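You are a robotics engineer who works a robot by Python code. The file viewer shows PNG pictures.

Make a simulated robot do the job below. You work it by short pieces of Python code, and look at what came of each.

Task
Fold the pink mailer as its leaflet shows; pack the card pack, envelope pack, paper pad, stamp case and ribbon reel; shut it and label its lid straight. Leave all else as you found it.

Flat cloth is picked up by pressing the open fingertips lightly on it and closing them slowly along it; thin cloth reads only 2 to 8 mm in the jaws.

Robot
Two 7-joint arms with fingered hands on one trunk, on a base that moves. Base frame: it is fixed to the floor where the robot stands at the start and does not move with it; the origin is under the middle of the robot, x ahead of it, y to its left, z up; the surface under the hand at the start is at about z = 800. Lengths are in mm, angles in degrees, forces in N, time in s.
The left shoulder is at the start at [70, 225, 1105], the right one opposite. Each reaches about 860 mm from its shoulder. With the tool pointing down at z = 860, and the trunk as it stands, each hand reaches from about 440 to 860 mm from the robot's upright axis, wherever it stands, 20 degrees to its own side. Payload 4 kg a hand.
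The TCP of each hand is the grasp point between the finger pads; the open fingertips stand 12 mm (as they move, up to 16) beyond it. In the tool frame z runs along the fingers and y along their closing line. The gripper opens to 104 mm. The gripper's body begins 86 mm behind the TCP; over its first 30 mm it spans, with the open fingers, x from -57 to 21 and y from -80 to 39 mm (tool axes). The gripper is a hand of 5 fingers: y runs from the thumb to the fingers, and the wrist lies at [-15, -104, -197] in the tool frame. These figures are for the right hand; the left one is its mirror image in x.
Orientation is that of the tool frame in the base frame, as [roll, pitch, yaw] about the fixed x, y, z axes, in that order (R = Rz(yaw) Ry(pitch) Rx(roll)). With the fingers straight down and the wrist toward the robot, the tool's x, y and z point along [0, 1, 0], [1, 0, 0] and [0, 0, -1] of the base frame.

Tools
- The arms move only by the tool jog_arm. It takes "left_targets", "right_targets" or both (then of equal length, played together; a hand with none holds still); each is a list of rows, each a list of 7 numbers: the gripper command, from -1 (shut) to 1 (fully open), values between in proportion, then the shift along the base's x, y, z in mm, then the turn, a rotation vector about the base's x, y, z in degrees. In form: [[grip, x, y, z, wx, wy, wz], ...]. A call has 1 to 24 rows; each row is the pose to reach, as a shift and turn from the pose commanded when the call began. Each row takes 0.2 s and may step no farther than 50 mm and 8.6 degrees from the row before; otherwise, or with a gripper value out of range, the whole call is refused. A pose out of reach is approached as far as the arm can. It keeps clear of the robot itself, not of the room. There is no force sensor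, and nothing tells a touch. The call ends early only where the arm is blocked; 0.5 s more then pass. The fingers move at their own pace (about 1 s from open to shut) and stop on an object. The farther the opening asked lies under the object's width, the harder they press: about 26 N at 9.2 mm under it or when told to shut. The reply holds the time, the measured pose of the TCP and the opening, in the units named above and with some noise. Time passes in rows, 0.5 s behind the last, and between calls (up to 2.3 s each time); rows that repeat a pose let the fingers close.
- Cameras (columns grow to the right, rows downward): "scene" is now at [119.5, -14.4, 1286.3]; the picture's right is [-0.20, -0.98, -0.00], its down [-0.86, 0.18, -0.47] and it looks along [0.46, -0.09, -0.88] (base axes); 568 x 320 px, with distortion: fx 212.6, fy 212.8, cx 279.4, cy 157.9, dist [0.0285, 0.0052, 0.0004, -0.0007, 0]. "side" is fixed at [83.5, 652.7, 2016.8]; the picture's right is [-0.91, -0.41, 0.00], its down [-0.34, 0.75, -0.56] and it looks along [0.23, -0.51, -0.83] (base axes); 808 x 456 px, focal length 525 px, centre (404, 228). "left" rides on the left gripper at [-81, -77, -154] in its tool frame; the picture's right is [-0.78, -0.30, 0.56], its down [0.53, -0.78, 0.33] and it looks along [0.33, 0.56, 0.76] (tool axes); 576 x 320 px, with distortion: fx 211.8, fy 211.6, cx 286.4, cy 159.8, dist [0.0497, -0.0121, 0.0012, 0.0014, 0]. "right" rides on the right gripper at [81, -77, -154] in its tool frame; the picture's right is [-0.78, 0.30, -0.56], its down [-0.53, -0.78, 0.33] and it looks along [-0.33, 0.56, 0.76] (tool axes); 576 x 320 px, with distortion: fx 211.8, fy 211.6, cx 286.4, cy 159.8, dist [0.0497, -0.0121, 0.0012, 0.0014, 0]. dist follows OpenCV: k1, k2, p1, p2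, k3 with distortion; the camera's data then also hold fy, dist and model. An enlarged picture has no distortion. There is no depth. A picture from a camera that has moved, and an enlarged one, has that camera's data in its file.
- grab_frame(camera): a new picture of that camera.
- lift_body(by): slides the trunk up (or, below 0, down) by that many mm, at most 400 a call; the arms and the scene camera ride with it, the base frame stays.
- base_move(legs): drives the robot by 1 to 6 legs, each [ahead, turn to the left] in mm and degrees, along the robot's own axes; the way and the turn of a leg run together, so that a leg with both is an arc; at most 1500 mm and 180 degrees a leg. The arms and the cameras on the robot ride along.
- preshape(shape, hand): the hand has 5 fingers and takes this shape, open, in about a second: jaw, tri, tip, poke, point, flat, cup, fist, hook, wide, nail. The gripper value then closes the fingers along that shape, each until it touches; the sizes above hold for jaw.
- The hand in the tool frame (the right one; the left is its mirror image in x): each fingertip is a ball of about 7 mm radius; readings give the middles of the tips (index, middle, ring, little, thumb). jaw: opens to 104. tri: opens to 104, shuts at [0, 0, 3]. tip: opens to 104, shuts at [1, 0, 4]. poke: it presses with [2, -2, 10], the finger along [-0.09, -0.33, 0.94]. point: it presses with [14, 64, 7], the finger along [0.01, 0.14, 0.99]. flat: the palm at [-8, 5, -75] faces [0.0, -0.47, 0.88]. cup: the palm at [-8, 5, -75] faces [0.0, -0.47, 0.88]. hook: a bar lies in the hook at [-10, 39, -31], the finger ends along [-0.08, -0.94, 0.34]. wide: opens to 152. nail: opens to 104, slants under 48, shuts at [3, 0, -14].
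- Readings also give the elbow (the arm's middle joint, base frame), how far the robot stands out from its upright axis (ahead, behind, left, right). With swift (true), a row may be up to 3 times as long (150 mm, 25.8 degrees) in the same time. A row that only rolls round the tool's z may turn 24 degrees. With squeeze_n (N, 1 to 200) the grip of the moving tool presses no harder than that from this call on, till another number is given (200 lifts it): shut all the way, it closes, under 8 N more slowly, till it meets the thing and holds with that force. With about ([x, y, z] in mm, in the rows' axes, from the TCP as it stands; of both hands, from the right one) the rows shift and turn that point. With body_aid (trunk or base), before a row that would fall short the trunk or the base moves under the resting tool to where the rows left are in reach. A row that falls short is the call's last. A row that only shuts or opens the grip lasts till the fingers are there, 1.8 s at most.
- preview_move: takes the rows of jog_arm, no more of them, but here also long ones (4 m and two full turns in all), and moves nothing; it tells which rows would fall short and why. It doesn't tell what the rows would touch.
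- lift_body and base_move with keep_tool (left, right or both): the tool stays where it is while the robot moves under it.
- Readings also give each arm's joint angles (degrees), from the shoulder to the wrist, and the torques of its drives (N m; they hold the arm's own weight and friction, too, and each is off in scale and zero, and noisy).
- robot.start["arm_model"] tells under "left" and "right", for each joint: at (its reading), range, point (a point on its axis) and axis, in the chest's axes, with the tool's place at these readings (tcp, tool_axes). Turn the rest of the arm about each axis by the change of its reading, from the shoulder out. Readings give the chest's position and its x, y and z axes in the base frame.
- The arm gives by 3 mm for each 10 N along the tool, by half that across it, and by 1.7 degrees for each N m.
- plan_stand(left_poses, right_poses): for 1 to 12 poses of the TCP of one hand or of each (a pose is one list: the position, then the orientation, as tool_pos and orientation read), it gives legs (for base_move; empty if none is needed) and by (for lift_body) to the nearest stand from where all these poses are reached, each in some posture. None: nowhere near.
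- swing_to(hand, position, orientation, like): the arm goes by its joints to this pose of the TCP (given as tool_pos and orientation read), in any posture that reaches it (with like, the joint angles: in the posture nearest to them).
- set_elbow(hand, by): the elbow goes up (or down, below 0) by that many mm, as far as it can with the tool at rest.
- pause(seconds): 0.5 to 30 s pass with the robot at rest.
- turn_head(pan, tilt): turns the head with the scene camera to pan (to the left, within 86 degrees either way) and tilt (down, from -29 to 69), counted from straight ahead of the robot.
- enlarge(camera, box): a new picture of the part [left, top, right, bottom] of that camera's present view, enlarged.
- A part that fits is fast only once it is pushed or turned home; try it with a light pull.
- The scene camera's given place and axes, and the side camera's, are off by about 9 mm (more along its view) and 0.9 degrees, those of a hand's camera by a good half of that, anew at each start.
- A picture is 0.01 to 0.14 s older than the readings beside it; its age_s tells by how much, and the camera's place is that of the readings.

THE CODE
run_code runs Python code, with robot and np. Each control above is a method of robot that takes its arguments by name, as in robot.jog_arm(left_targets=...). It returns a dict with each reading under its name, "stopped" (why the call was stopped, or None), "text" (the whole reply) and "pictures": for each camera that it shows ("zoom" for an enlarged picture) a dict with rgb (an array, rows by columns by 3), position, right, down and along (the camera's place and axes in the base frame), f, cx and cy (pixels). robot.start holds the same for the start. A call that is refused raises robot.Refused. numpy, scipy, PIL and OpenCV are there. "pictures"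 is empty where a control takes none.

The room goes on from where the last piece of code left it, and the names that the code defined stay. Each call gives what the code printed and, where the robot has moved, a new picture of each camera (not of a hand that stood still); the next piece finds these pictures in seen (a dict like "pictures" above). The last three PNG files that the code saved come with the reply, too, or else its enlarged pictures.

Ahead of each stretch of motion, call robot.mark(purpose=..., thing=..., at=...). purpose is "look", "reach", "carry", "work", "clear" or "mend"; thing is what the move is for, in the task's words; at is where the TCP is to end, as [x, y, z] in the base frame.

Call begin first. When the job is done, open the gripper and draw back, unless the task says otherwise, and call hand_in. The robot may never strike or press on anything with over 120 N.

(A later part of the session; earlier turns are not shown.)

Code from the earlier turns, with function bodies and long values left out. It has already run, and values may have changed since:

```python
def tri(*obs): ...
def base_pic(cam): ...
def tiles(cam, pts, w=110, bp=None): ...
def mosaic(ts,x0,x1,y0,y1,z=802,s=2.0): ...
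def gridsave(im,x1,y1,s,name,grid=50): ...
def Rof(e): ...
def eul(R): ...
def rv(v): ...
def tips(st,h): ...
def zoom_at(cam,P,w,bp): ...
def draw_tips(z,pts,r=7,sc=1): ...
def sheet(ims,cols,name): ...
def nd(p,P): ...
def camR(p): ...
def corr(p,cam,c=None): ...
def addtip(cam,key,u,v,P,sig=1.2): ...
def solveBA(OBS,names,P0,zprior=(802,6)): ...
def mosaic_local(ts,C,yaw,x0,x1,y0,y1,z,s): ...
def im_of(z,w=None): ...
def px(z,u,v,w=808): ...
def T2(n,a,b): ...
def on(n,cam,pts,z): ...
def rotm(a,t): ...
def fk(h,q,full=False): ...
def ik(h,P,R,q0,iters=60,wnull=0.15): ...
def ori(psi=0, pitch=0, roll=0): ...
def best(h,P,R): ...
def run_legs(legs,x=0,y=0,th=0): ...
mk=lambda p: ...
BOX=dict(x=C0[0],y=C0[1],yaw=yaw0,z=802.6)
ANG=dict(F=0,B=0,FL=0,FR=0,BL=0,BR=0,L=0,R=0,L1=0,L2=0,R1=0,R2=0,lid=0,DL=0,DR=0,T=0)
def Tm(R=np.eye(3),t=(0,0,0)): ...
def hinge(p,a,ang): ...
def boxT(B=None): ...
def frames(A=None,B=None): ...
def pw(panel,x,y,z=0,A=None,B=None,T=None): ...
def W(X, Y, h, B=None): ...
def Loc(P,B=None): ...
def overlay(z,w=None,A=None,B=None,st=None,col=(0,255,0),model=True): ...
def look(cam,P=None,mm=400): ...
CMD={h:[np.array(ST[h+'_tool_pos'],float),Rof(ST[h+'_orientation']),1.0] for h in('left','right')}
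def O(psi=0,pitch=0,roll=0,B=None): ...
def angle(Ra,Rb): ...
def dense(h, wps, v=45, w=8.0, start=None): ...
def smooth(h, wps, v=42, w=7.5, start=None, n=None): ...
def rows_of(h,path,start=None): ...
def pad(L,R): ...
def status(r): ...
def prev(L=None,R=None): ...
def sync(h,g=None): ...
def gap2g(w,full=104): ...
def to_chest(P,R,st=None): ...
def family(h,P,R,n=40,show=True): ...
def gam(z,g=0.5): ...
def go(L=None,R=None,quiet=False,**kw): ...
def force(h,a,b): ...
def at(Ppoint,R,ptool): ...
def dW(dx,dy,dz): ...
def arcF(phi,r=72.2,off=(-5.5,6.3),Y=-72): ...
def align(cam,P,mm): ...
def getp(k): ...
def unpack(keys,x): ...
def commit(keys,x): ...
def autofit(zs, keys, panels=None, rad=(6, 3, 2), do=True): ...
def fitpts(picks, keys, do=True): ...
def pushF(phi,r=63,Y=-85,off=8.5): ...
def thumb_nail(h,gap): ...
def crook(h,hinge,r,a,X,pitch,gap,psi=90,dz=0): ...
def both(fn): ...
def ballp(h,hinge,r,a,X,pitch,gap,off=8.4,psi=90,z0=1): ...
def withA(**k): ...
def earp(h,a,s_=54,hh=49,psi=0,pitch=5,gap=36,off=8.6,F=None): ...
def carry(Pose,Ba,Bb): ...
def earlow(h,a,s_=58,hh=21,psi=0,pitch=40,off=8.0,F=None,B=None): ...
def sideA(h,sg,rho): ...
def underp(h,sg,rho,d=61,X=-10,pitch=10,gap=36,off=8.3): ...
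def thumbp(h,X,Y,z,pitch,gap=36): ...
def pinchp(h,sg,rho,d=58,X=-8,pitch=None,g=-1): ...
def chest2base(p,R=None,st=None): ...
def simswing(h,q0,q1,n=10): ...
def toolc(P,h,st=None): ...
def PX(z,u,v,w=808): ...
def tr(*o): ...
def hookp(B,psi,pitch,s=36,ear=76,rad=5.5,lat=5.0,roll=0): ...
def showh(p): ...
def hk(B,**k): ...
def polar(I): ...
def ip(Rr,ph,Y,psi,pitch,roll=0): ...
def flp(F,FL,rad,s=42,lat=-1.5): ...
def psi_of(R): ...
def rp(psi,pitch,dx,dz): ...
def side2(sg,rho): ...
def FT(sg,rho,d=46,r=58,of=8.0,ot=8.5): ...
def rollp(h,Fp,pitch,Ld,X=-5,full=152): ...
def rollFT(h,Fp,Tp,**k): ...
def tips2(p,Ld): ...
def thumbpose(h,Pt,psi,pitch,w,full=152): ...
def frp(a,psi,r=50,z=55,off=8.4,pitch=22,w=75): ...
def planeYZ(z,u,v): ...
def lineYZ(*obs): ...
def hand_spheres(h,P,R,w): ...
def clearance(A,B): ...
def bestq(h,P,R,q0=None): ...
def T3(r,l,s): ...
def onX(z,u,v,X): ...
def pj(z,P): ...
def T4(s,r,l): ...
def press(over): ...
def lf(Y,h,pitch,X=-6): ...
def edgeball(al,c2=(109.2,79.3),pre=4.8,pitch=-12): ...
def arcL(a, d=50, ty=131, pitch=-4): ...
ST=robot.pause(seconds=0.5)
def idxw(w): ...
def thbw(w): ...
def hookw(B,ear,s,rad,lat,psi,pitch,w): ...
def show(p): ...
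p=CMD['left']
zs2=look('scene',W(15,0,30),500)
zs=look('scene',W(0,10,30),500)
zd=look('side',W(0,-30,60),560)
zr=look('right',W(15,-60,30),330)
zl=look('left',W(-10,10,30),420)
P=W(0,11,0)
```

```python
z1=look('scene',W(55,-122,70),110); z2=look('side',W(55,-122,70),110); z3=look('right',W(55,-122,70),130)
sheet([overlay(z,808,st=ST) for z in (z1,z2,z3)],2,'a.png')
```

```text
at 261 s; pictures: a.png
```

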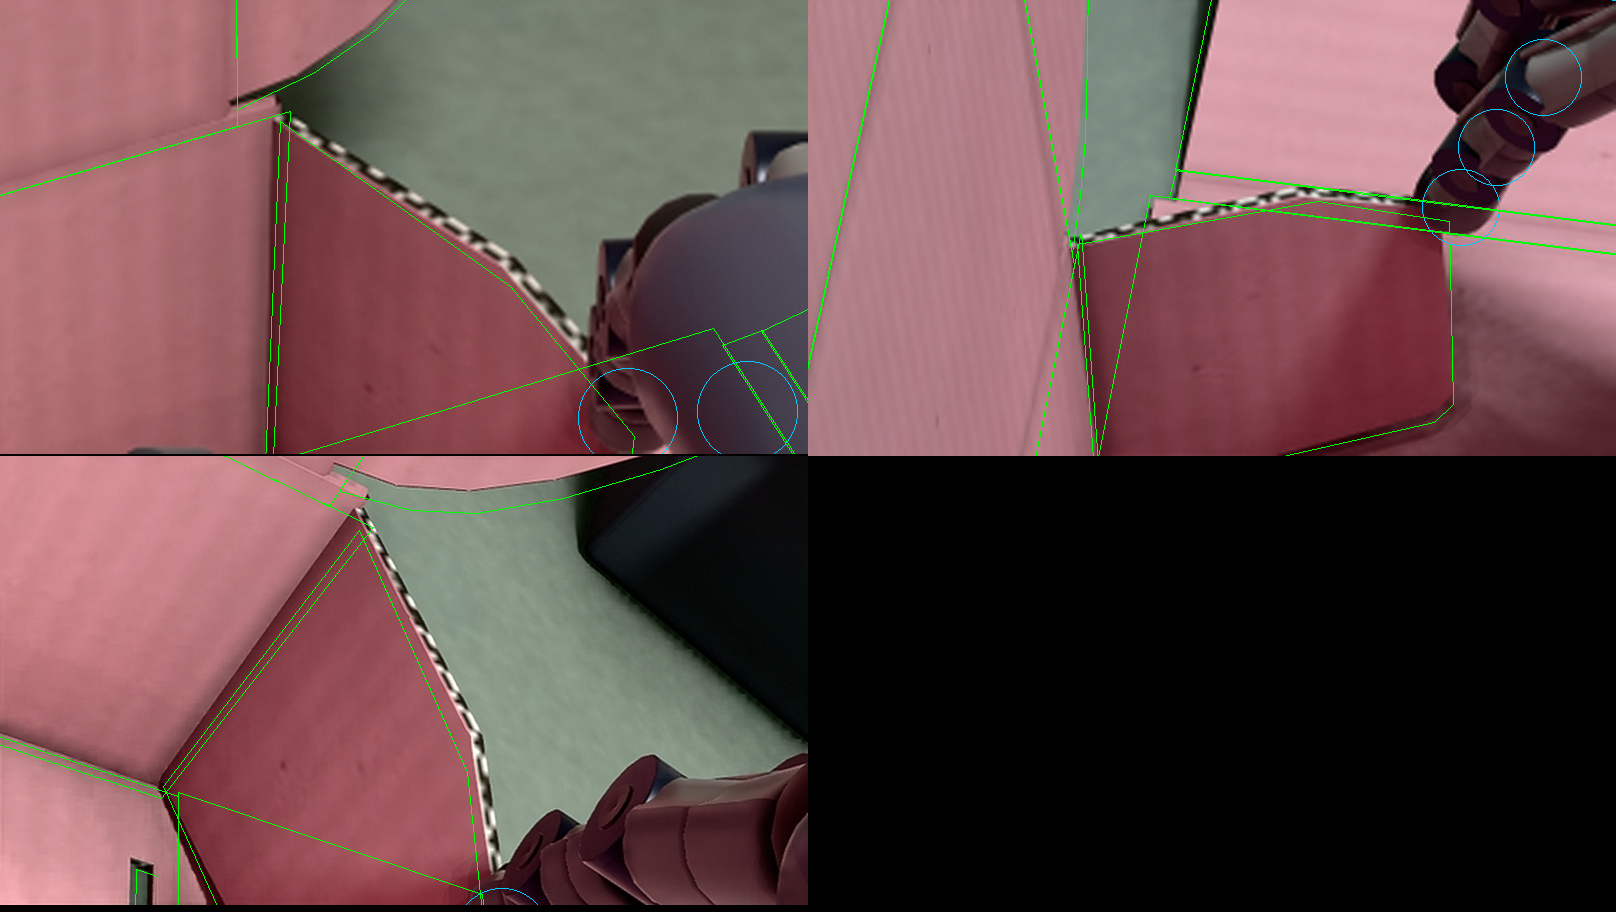

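```python
Pa,e=tr((z1,507,263),(z2,1302-808,191),(z3,478,735-456)); print(Loc(Pa).round(1),e)
Pb,e=tr((z1,281,120),(z2,1075-808,242),(z3,361,512-456)); print(Loc(Pb).round(1),e)
A=withA(B=83.8,BR=67); print(Loc(pw('BR',144,-158.2,-1,A=A)).round(1),Loc(pw('BR',147,-113,-1,A=A)).round(1))
ANG['B']=83.8; ANG['BR']=67; ANG['lid']=-2
pre=hookw(83.8,67,35,14,-1,-16,5,132); t1=hookw(83.8,67,35,6,-1,-16,5,132); t2=hookw(86.5,68.5,35,2,-1,-16,5,125); hold=hookw(89.5,70,35,0,-1,-16,5,119)
for p in (CMD['right'],pre,t1,t2,hold): show(p)
robot.mark(purpose='work',thing='back wall of the mailer, held upright',at=hold[0].round().tolist())
p0=CMD['right']; ref=dict(ST)
Rp=smooth('right',[[p0[0]+dW(0,0,18),None,gap2g(128,152)],[pre[0]+dW(-6,0,4),pre[1],pre[2]],pre],v=22)+[t1,t2,hold,hold]
go(None,Rp)
print(force('right',ref,ST)[0].round(1),ST['left_finger_gap'])
zs=look('scene',W(0,10,30),500); zd=look('side',W(0,-30,60),560); zr=look('right',W(45,-125,70),130); z4=look('scene',W(-30,105,35),150)
ANG['B']=89; ANG['BR']=70
autofit([zs,zd],['x','y','yaw','B','F','lid','BR'],rad=(7,4,2))
sheet([overlay(gam(z,0.8),808,st=ST,model=m) for z,m in ((zs,True),(zd,True),(zr,False),(z4,False))],2,'a.png')
```

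```text
[  40.8 -128.8   77.3] [1.303674737677123, 0.3349346246494115, 1.3175835352110665]
[  79.8 -111.1   75.5] [1.3205219126009409, 0.2801560392947998, 1.1816669614199324]
[  40.5 -130.7   74.9] [  82.2 -113.    73.4]
[ -49.9 -117.    64.7] idx [  12.4 -136.    71.8] thb [-111.1  -91.7   60.6]
[ -18.9 -113.5   75.1] idx [  51.8 -127.6   88.4] thb [-90.1 -92.7  75.9]
[ -19.7 -113.5   67.1] idx [  50.9 -127.6   80.5] thb [-90.9 -92.7  67.9]
[ -21.  -113.5   65. ] idx [  46.6 -126.8   75.3] thb [-88.6 -93.8  63.4]
[ -22.5 -113.5   64. ] idx [  42.4 -125.9   71.8] thb [-87.  -94.6  60.4]
left loc [ -2.7 106.4  28.9] err [-0.6  0.9 -0.1] dang 0.2 gap 26.6 wide q [59, 44, -76, 102, 80, -58, -27] elb [-63. 483. 263.]
   index [-13.8  86.9  23.1] middle [ 4.3 85.7 23. ] thumb [  1.7 127.3  28.2]
right loc [ -21.7 -114.    63.6] err [ 0.8 -0.6 -0.4] dang 0.1 gap 106.8 wide q [55, 38, -73, 113, 24, -77, 68] elb [-362. -315.  236.]
   index [  34.  -123.4   67.1] middle [  33.  -140.8   67.5] thumb [ -68.3 -100.2   55. ]
t 263.1 chest [-153.8, -180.6, 1187.1] stopped None
[-0.2  0.  -0.6] 26.6
n [15, 78] med 0.42
{'x': 361.9, 'y': -229.6, 'yaw': 14.1, 'B': 85.2, 'F': 89.9, 'lid': 1.8, 'BR': 70.0}
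at 263 s; pictures: scene, right, left, side, a.png
```

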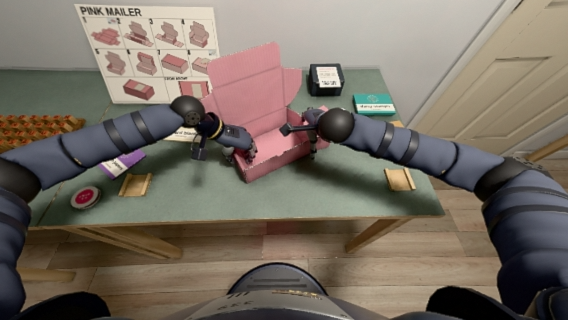

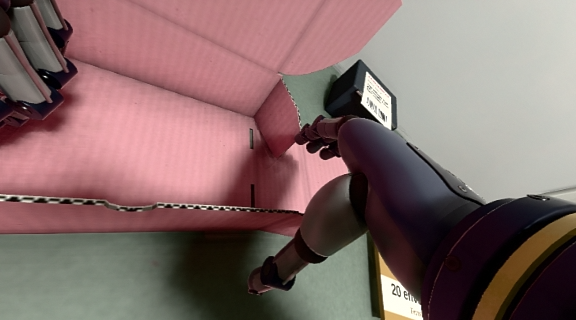

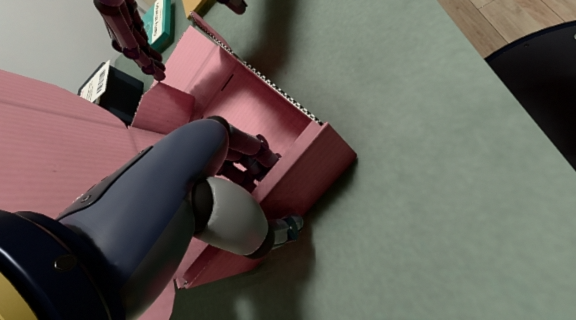

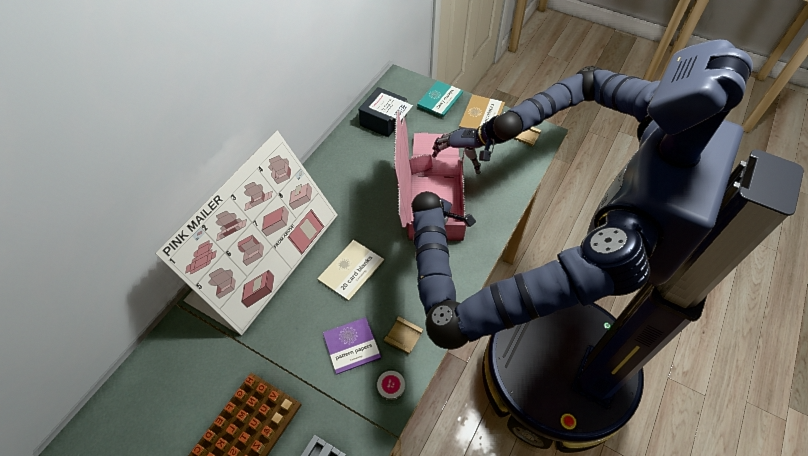

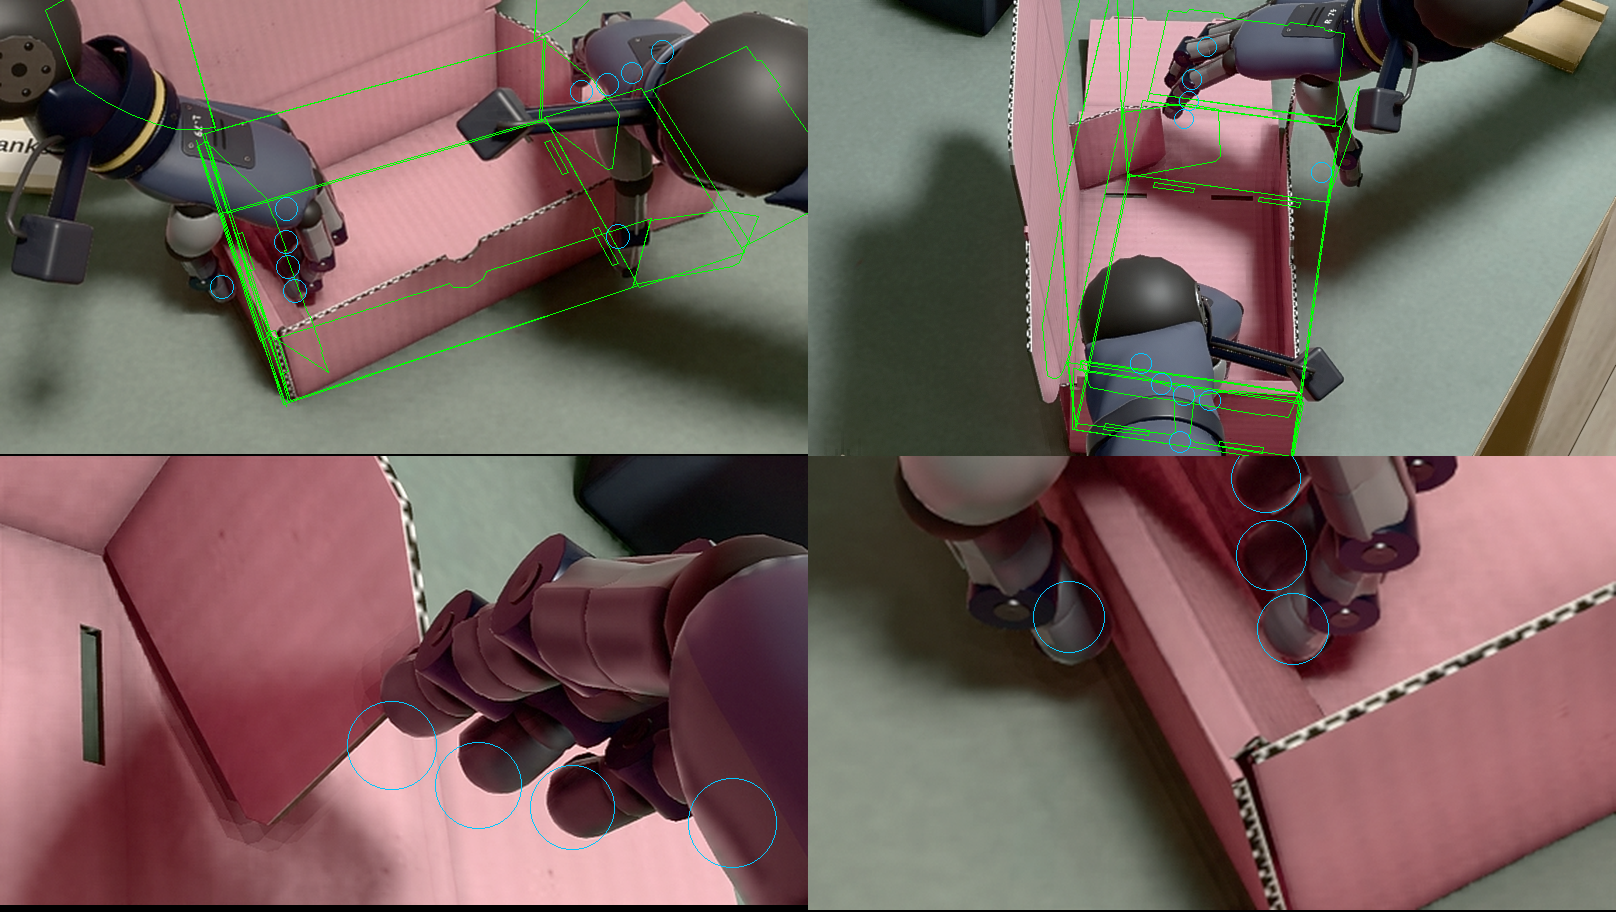

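```python
pR=CMD['right']; pL=CMD['left']
robot.mark(purpose='mend',thing='mailer: turn it back square by its left wall',at=pL[0].round().tolist())
upR=[pR[0]+np.array([-14,0,32.]),rv([0,0,-8])@pR[1],gap2g(130,152)]
Rp=smooth('right',[[pR[0]+np.array([-3,0,20.]),None,gap2g(130,152)],upR],v=16)
turn=rv([0,0,-9])@pL[1]
Lp=[pL,pL,[pL[0],pL[1],gap2g(12,152)],[pL[0],pL[1],-1],[pL[0],pL[1],-1]]+smooth('left',[[pL[0]+np.array([-6,2,0.]),turn,-1]],w=2.2,start=[pL[0],pL[1],-1])
r=prev(Lp,Rp)
if not any('short' in k for k in r): go(Lp,Rp,squeeze_n=200)
zs=look('scene',W(0,10,30),520); zd=look('side',W(0,-30,60),560); zr=look('right',W(15,-60,30),330); zl=look('left',W(-10,10,30),420)
sheet([overlay(gam(z,0.8),808,st=ST) for z in (zs,zd,zr,zl)],2,'a.png')
```

```text
every row is in reach
left fingertips at the last pose, as now bent (base frame): [[319.0, -144.0, 823.0], [336.0, -143.0, 823.0], [352.0, -145.0, 827.0], [368.0, -150.0, 839.0], [329.0, -102.0, 829.0]]
right fingertips at the last pose, as now bent (base frame): [[422.0, -346.0, 904.0], [420.0, -363.0, 903.0], [417.0, -380.0, 906.0], [410.0, -394.0, 926.0], [288.0, -331.0, 893.0]]
left loc [ -7.6 111.7  29.1] err [ 0.  -0.2  0.1] dang 0.3 gap 8.0 wide q [60, 43, -76, 100, 86, -61, -38] elb [-62. 483. 261.]
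   index [-18.9 101.8  24.1] middle [ 2.2 99.7 25.5] thumb [ -6.4 118.5  28.7]
right loc [ -32.6 -106.1   96.7] err [0.7 1.2 0.7] dang 0.2 gap 130.4 wide q [57, 36, -72, 118, 25, -89, 75] elb [-342. -311.  240.]
   index [  34.8 -128.9  108.8] middle [  28.  -143.9  107.1] thumb [-99.7 -78.1  96.1]
t 266.2 chest [-154.0, -180.1, 1186.7] stopped None
at 266 s; pictures: scene, right, left, side, a.png
```

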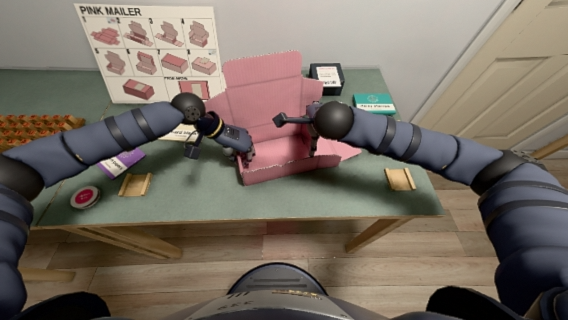

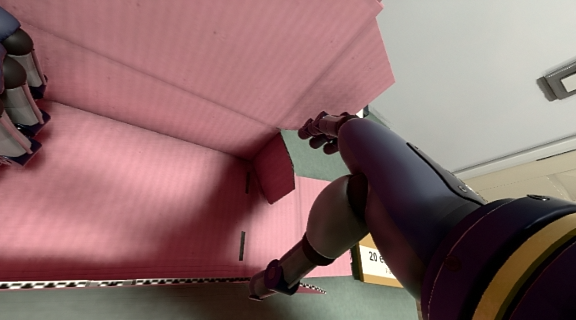

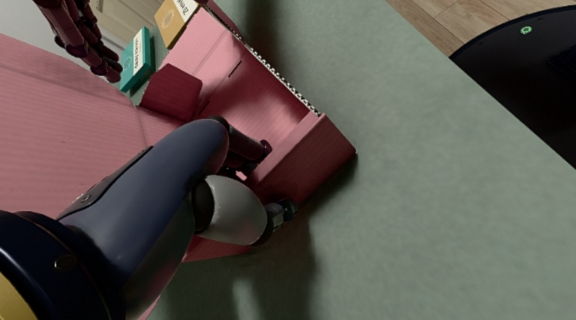

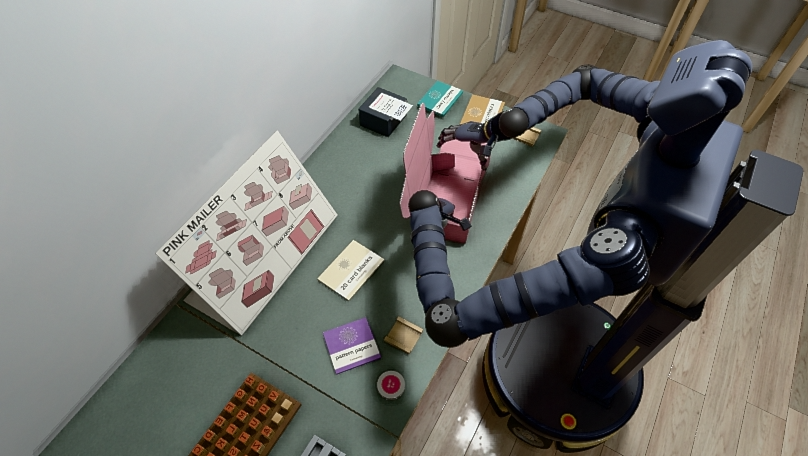

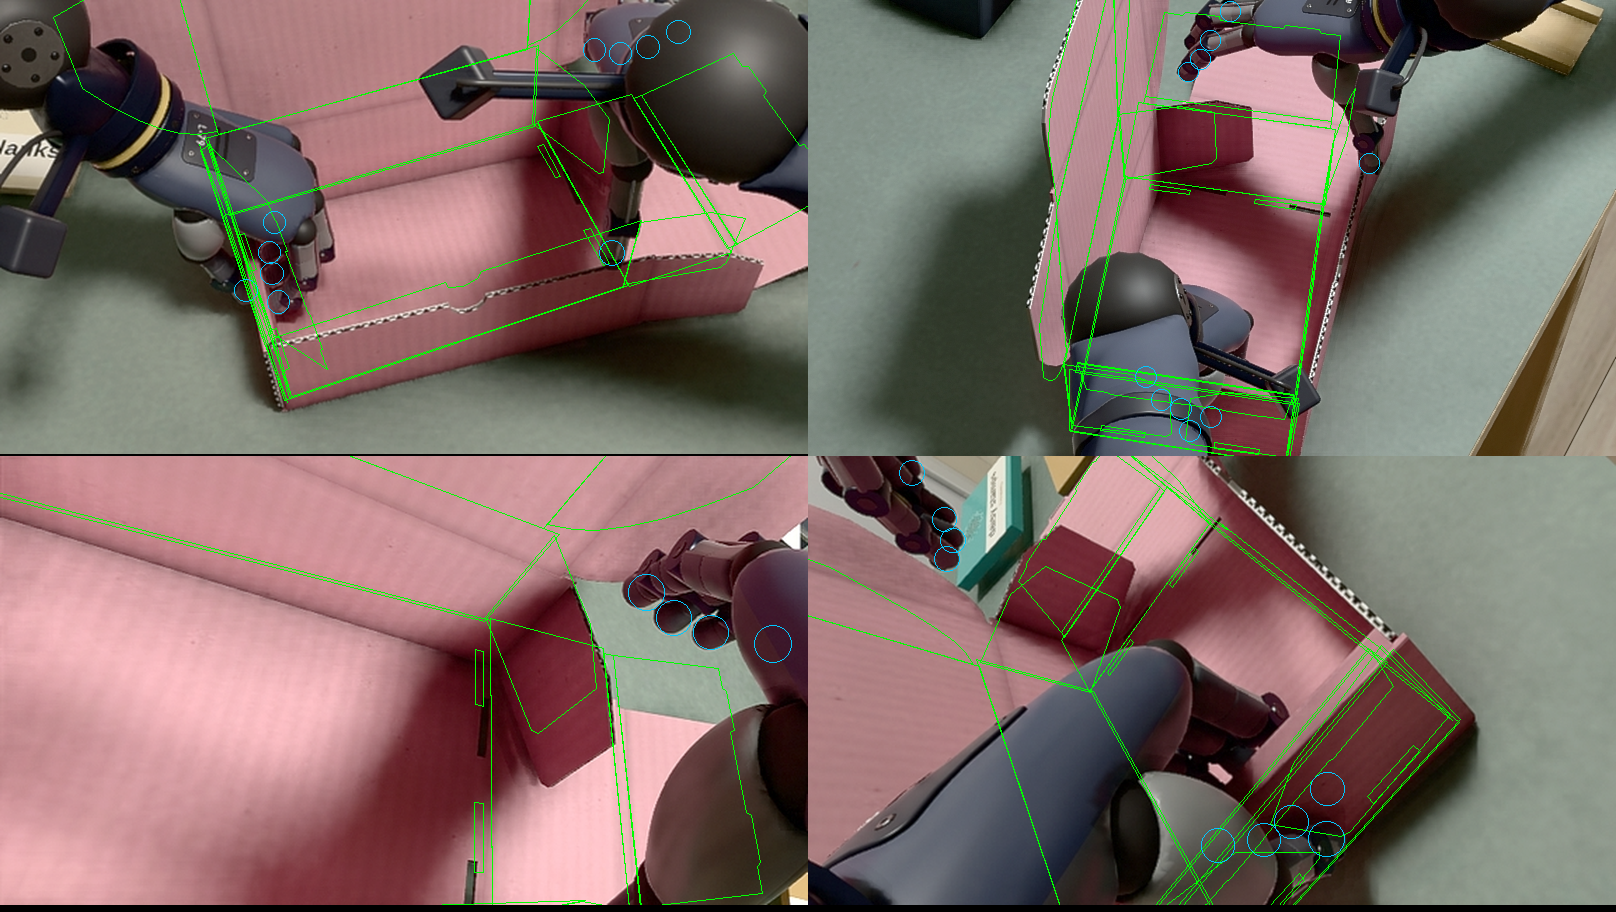

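```python
zs=look('scene',W(-10,0,30),520); zd=look('side',W(-15,-30,60),560); zr=look('right',W(0,-70,30),360); zl=look('left',W(-20,10,30),420)
BOX.update(x=347,y=-237,yaw=6.5); ANG.update(F=89,B=85,lid=-2,L=90,L1=85,L2=95,BR=67)
autofit([zs,zd,zl,zr],['x','y','yaw'],rad=(10,6))
autofit([zs,zd,zl,zr],['x','y','yaw','z','rx','ry','B','F','lid','BR','L','FR'],rad=(6,4,2))
sheet([overlay(gam(z,0.8),808,st=ST) for z in (zs,zd,zr,zl)],2,'a.png')
```

```text
n [115, 251, 192, 26] med 1.82
{'x': 346.2, 'y': -235.2, 'yaw': 8.7}
n [66, 92, 99, 24] med 0.26
{'x': 348.4, 'y': -236.7, 'yaw': 8.8, 'z': 800.6, 'rx': -0.6, 'ry': -2.2, 'B': 83.3, 'F': 93.3, 'lid': -2.1, 'BR': 74.1, 'L': 86.2, 'FR': -10.8}
at 266 s; pictures: a.png
```

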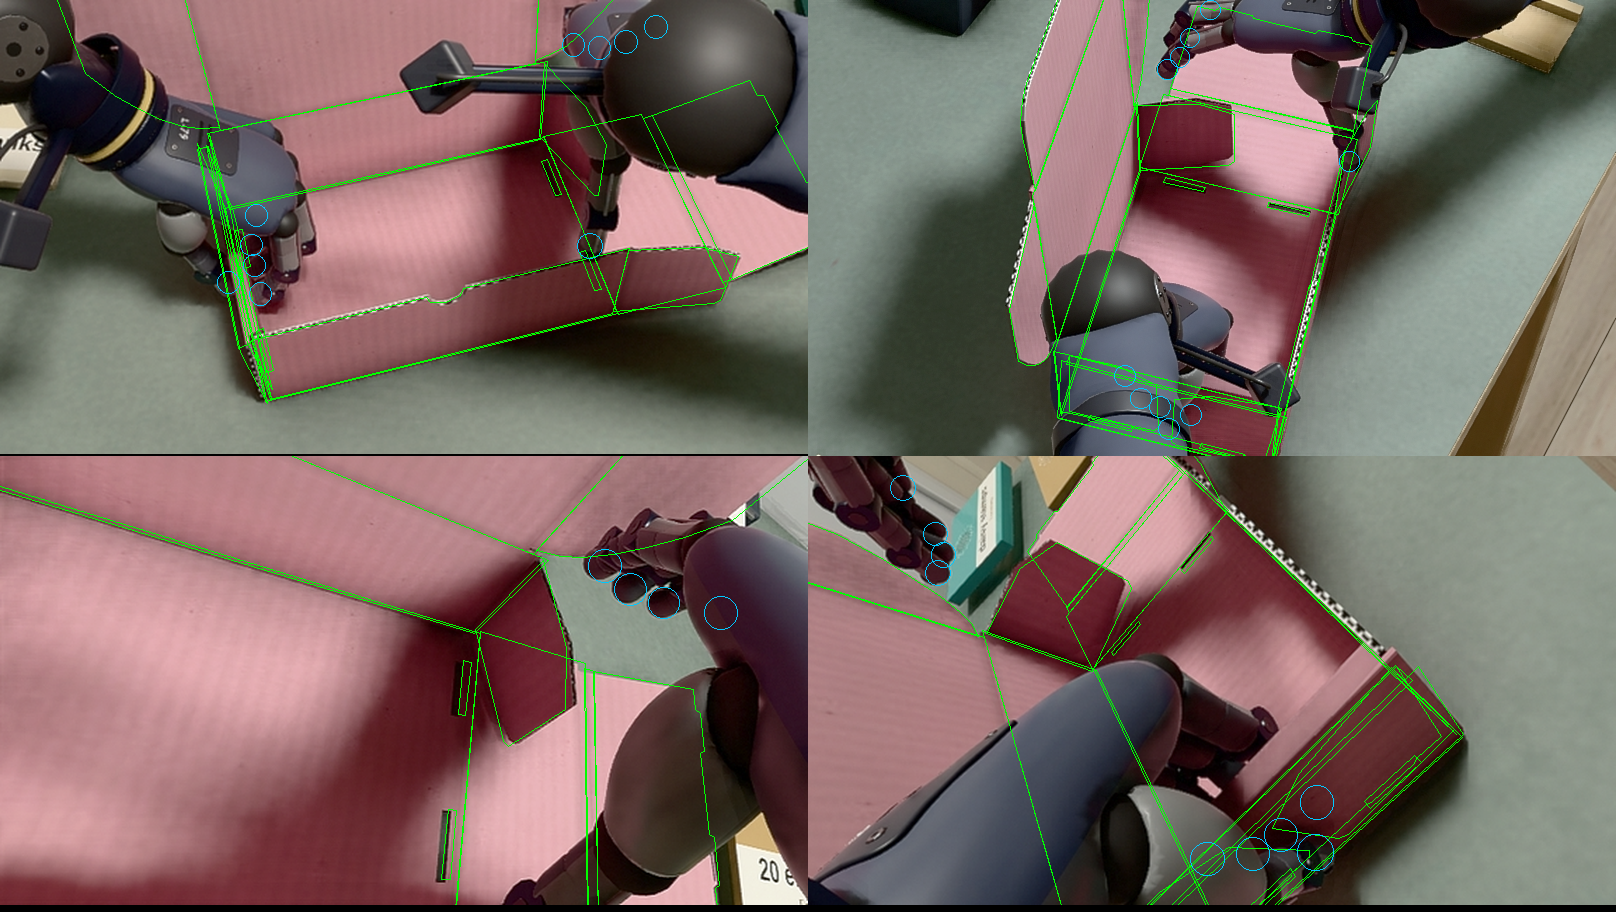

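```python
BOX.update(z=802.6,rx=0,ry=0); 
autofit([zs,zd],['x','y','yaw','B','F','lid','BR','FR'],rad=(6,4,2))
a1=look('scene',W(-74,113,40),120); a2=look('left',W(-74,113,40),120); a3=look('side',W(-74,113,40),140)
b1=look('scene',W(-72,113,74),45); b2=look('left',W(-72,113,74),45)
sheet([overlay(gam(z,0.7),808,model=False) for z in (a1,a2,a3,b1,b2)],2,'a.png')
```

```text
n [73, 89] med 0.2
{'x': 345.8, 'y': -236.5, 'yaw': 8.8, 'B': 81.3, 'F': 93.1, 'lid': 1.8, 'BR': 73.6, 'FR': -9.3}
at 266 s; pictures: a.png
```

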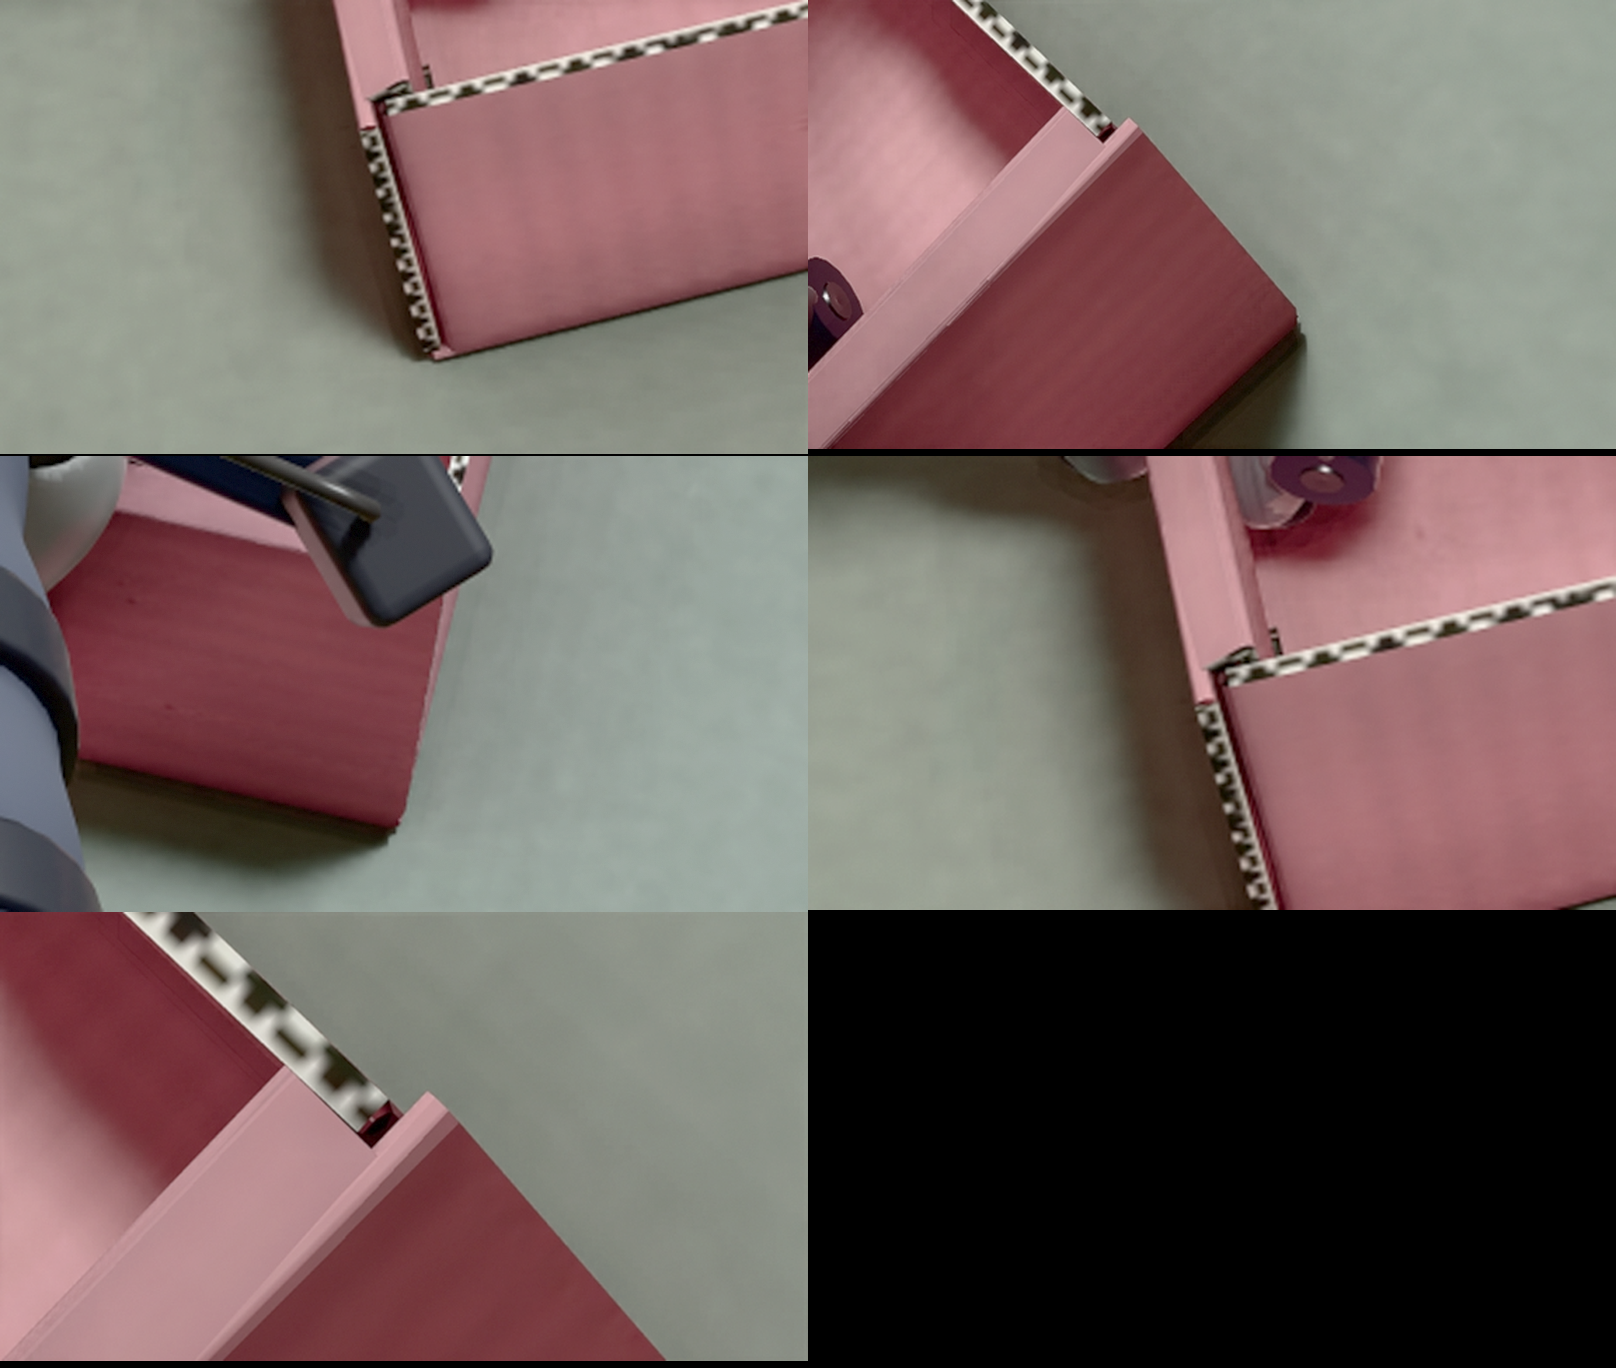

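```python
for nm,o in dict(bot=((a1,436,358),(a2,489,322),(a3,398,370)),top=((a1,362,130),(a2,332,127)),spin=((b1,1253-808,648-456),(b2,285,1066-912)),spout=((b1,1208-808,668-456),(b2,372,1148-912))).items():
    P,e=tr(*o); print(nm,Loc(P).round(1),np.round(e,1))
c1=look('scene',W(-74,-113,40),140); c2=look('side',W(-74,-113,40),140); d1=look('scene',W(60,-120,45),140); d2=look('side',W(60,-120,45),140); d3=look('right',W(60,-120,45),170); d4=look('left',W(60,-120,45),170)
sheet([overlay(gam(z,0.7),808,model=True) for z in (c1,c2,d1,d2,d3,d4)],2,'a.png')
```

```text
bot [-73.8 115.7   0. ] [0.2 1.1 1.1]
top [-74.6 115.8  76.9] [0.3 0.3]
spin [-70.4 108.   80.1] [0.6 0.6]
spout [-70.3 113.9  77.3] [0.3 0.3]
at 266 s; pictures: a.png
```

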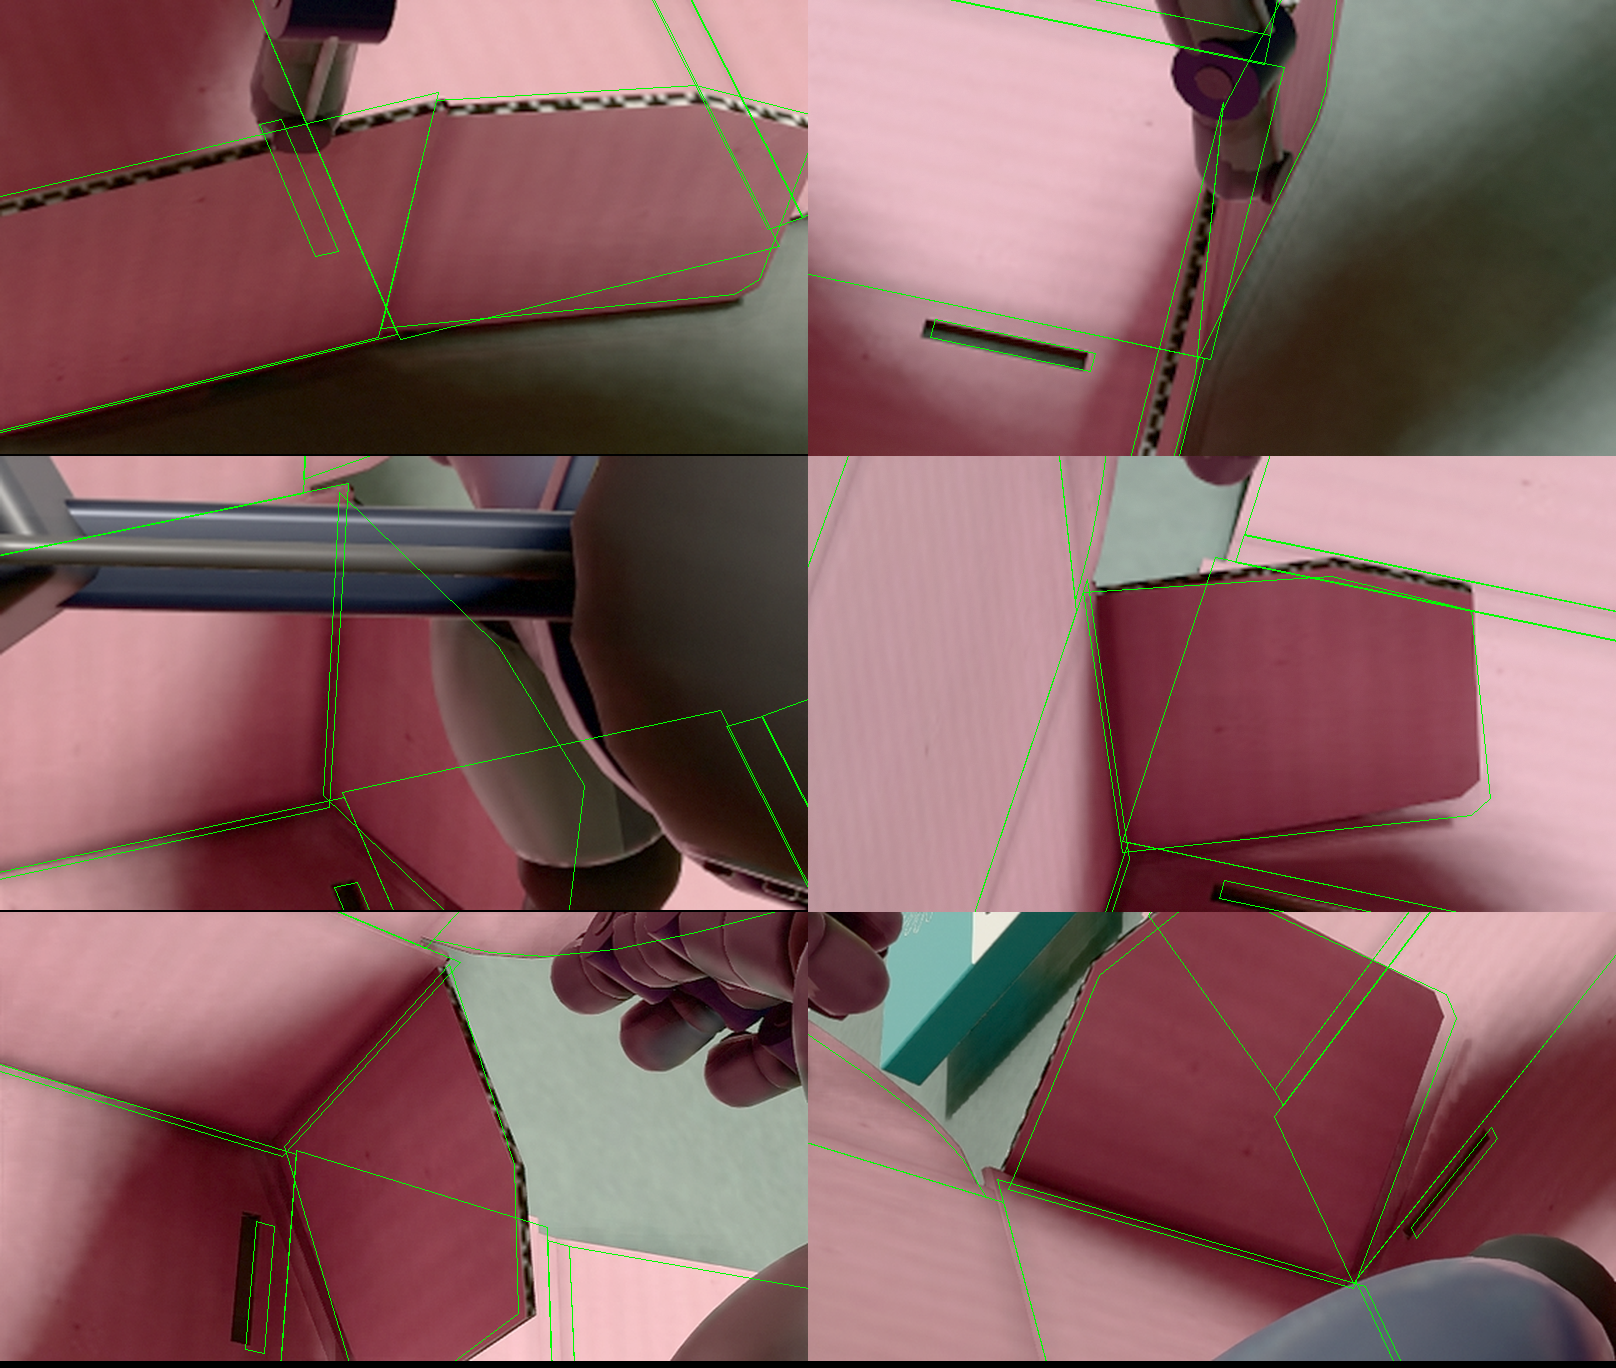

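```python
Pa,e=tr((d2,527,106),(d3,517,253)); print(Loc(Pa).round(1),e)
Pb,e=tr((d2,290,134),(d3,450,53)); print(Loc(Pb).round(1),e)
BOX['x']+=1.0
for B_,E_ in((83.5,67),(83,69)):
    A=withA(B=B_,BR=E_); print(Loc(pw('BR',144,-158.2,-1,A=A)).round(1),Loc(pw('BR',147,-113,-1,A=A)).round(1),Loc(Pa).round(1),Loc(Pb).round(1))
ANG.update(B=83.3,BR=68,lid=-1,F=91,L=90,L1=65,L2=117)
w_=130
pre=hookw(83.3,68,33,14,-0.5,-16,3,w_); t1=hookw(83.3,68,33,6,-0.5,-16,3,w_); t2=hookw(86.5,69,33,2,-0.5,-16,3,w_); hold=hookw(89.5,70,33,0,-0.5,-16,3,w_)
for p in (CMD['right'],pre,t1,t2,hold): show(p)
robot.mark(purpose='work',thing='back wall of the mailer, held upright',at=hold[0].round().tolist())
ref=dict(ST)
Rp=smooth('right',[[pre[0]+dW(0,0,6),pre[1],pre[2]],pre],v=18)+[t1,t2,hold,hold]
go(None,Rp)
print(force('right',ref,ST)[0].round(1),ST['left_finger_gap'])
zs=look('scene',W(0,10,30),500); zd=look('side',W(0,-30,60),560); zr=look('right',W(45,-125,70),130); z4=look('scene',W(-30,105,35),150)
ANG['B']=89; ANG['BR']=70
sheet([overlay(gam(z,0.8),808,st=ST,model=m) for z,m in ((zs,True),(zd,True),(zr,False),(z4,False))],2,'a.png')
```

```text
[  41.4 -125.4   78.3] [1.062254123932786, 1.0622541239326069]
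[  82.  -110.1   76.3] [0.07044433845105585, 0.07044433845107283]
[  40.9 -130.7   75.1] [  82.5 -113.    73.3] [  40.4 -125.2   78.3] [  81.  -110.    76.3]
[  40.9 -129.2   75.4] [  83.2 -113.    73.3] [  40.4 -125.2   78.3] [  81.  -110.    76.3]
[  -7.2 -105.5   96. ] idx [  62.1 -121.6  108.5] thb [-76.7 -82.7  96.1]
[ -16.2 -111.9   78.6] idx [  54.  -125.8   88.6] thb [-86.3 -91.4  81.2]
[ -17.1 -111.9   70.6] idx [  53.  -125.8   80.6] thb [-87.2 -91.4  73.3]
[ -22.  -111.3   65.3] idx [  48.2 -125.3   75.4] thb [-92.1 -90.9  68. ]
[ -26.1 -110.8   61.9] idx [  44.1 -124.8   71.9] thb [-96.2 -90.4  64.5]
left loc [ -1.9 115.   28.9] err [ 0.2 -0.2 -0.1] dang 0.4 gap 8.0 wide q [60, 43, -76, 100, 86, -61, -38] elb [-93. 478. 261.]
   index [-12.2 104.   23.9] middle [  6.9 103.9  24.2] thumb [ -0.5 123.   28.8]
right loc [ -23.5 -109.7   66.3] err [2.6 1.1 4.4] dang 0.9 gap 131.6 wide q [53, 39, -73, 119, 23, -85, 74] elb [-316. -348.  230.]
   index [  49.7 -123.1   79.3] middle [  41.6 -139.5   75.2] thumb [-93.6 -90.3  67.3]
t 267.8 chest [-154.3, -179.9, 1186.7] stopped None
[3.9 0.4 6.8] 8.0
at 268 s; pictures: scene, right, side, a.png
```

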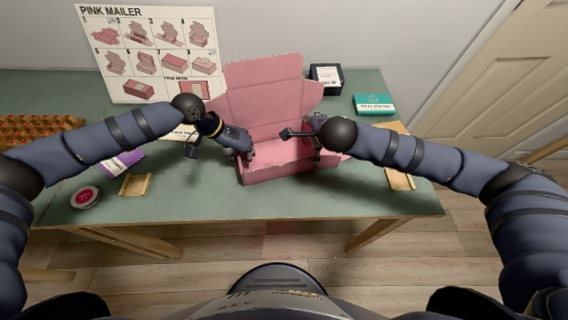

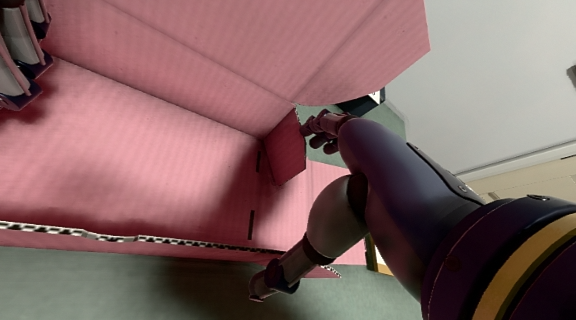

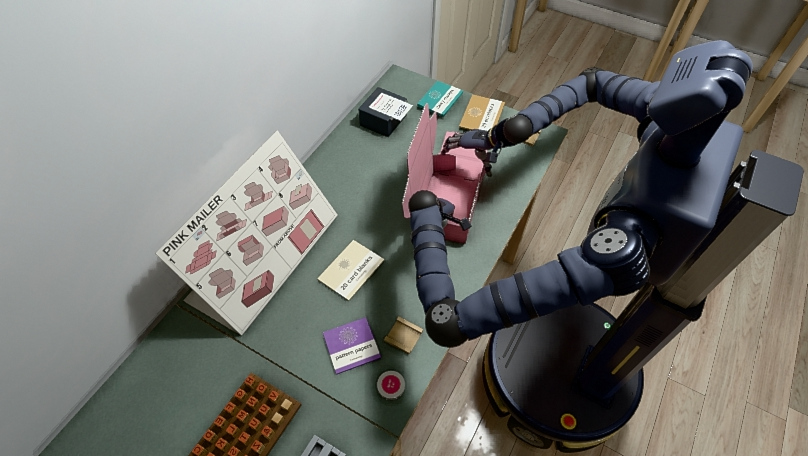

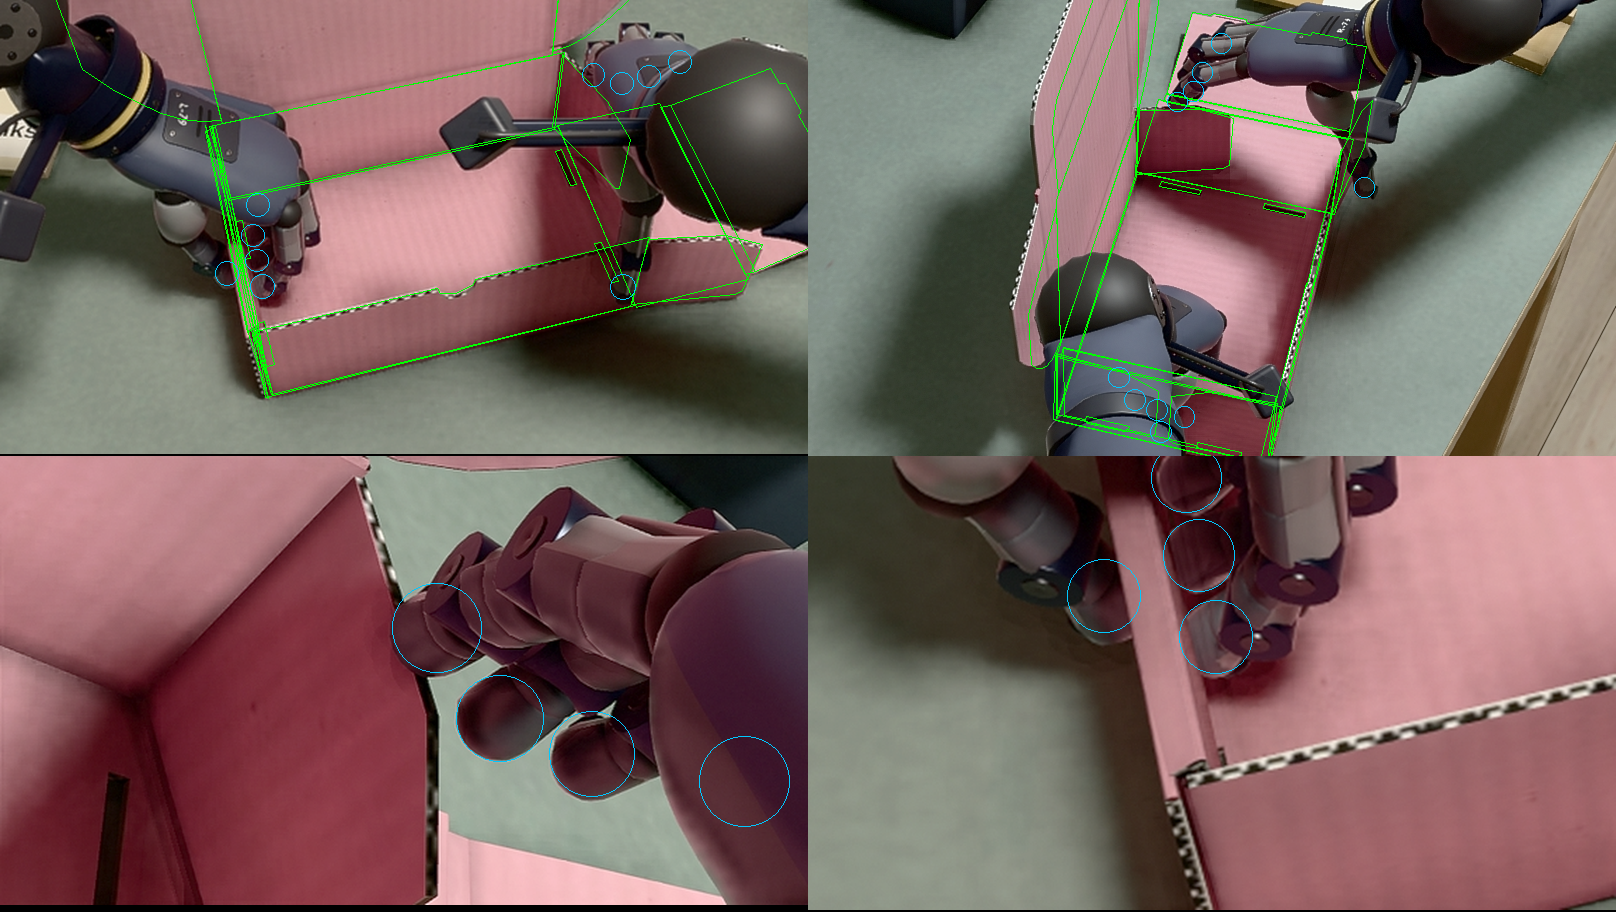

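```python
hold2=[hold[0]+dW(-2,0,-6),hold[1],hold[2]]
pL=CMD['left']; refL=dict(ST)
robot.mark(purpose='work',thing='left inner wall: tabs down into the slots',at=(pL[0]+[0,0,-8]).round().tolist())
dn=[pL[0]+np.array([0,0,-8.]),pL[1],-1]
go([pL,pL,[pL[0]+np.array([0,0,-4.]),pL[1],-1],dn,dn],[[hold[0]+dW(-1,0,-3),hold[1],hold[2]],hold2,hold2,hold2,hold2])
print(force('right',ref,ST)[0].round(1),force('left',refL,ST)[0].round(1),ST['left_finger_gap'])
def spine(show=True):
    b1=look('scene',W(-72,113,74),45); b2=look('left',W(-72,113,74),45); return b1,b2
zs=look('scene',W(0,10,30),500); zd=look('side',W(0,-30,60),560); b1,b2=spine()
autofit([zs,zd],['x','y','yaw','B','F','lid'],rad=(5,3,2))
sheet([overlay(gam(z,0.8),808,model=m) for z,m in ((zs,True),(zd,True),(b1,False),(b2,False))],2,'a.png')
```

```text
left loc [ -2.4 116.5  27.1] err [-0.3  1.3  6.1] dang 0.6 gap 8.6 wide q [59, 43, -76, 100, 86, -61, -38] elb [-94. 476. 258.]
   index [-11.1 106.7  22.7] middle [  6.9 106.1  24.7] thumb [ -2.1 124.6  26.7]
right loc [ -26.1 -110.2   63.5] err [2.  0.6 7.6] dang 2.1 gap 130.7 wide q [52, 40, -73, 119, 21, -84, 75] elb [-318. -349.  233.]
   index [  43.3 -124.    74.4] middle [  38.8 -140.    73.9] thumb [-96.2 -90.8  62.9]
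t 269.1 chest [-156.3, -180.3, 1186.5] stopped None
[ 4.3 -0.3 12.2] [ 0.1  0.5 10.5] 8.6
n [82, 141] med 0.22
{'x': 345.2, 'y': -236.0, 'yaw': 8.8, 'B': 92.7, 'F': 93.1, 'lid': -8.7}
at 269 s; pictures: scene, right, side, a.png
```

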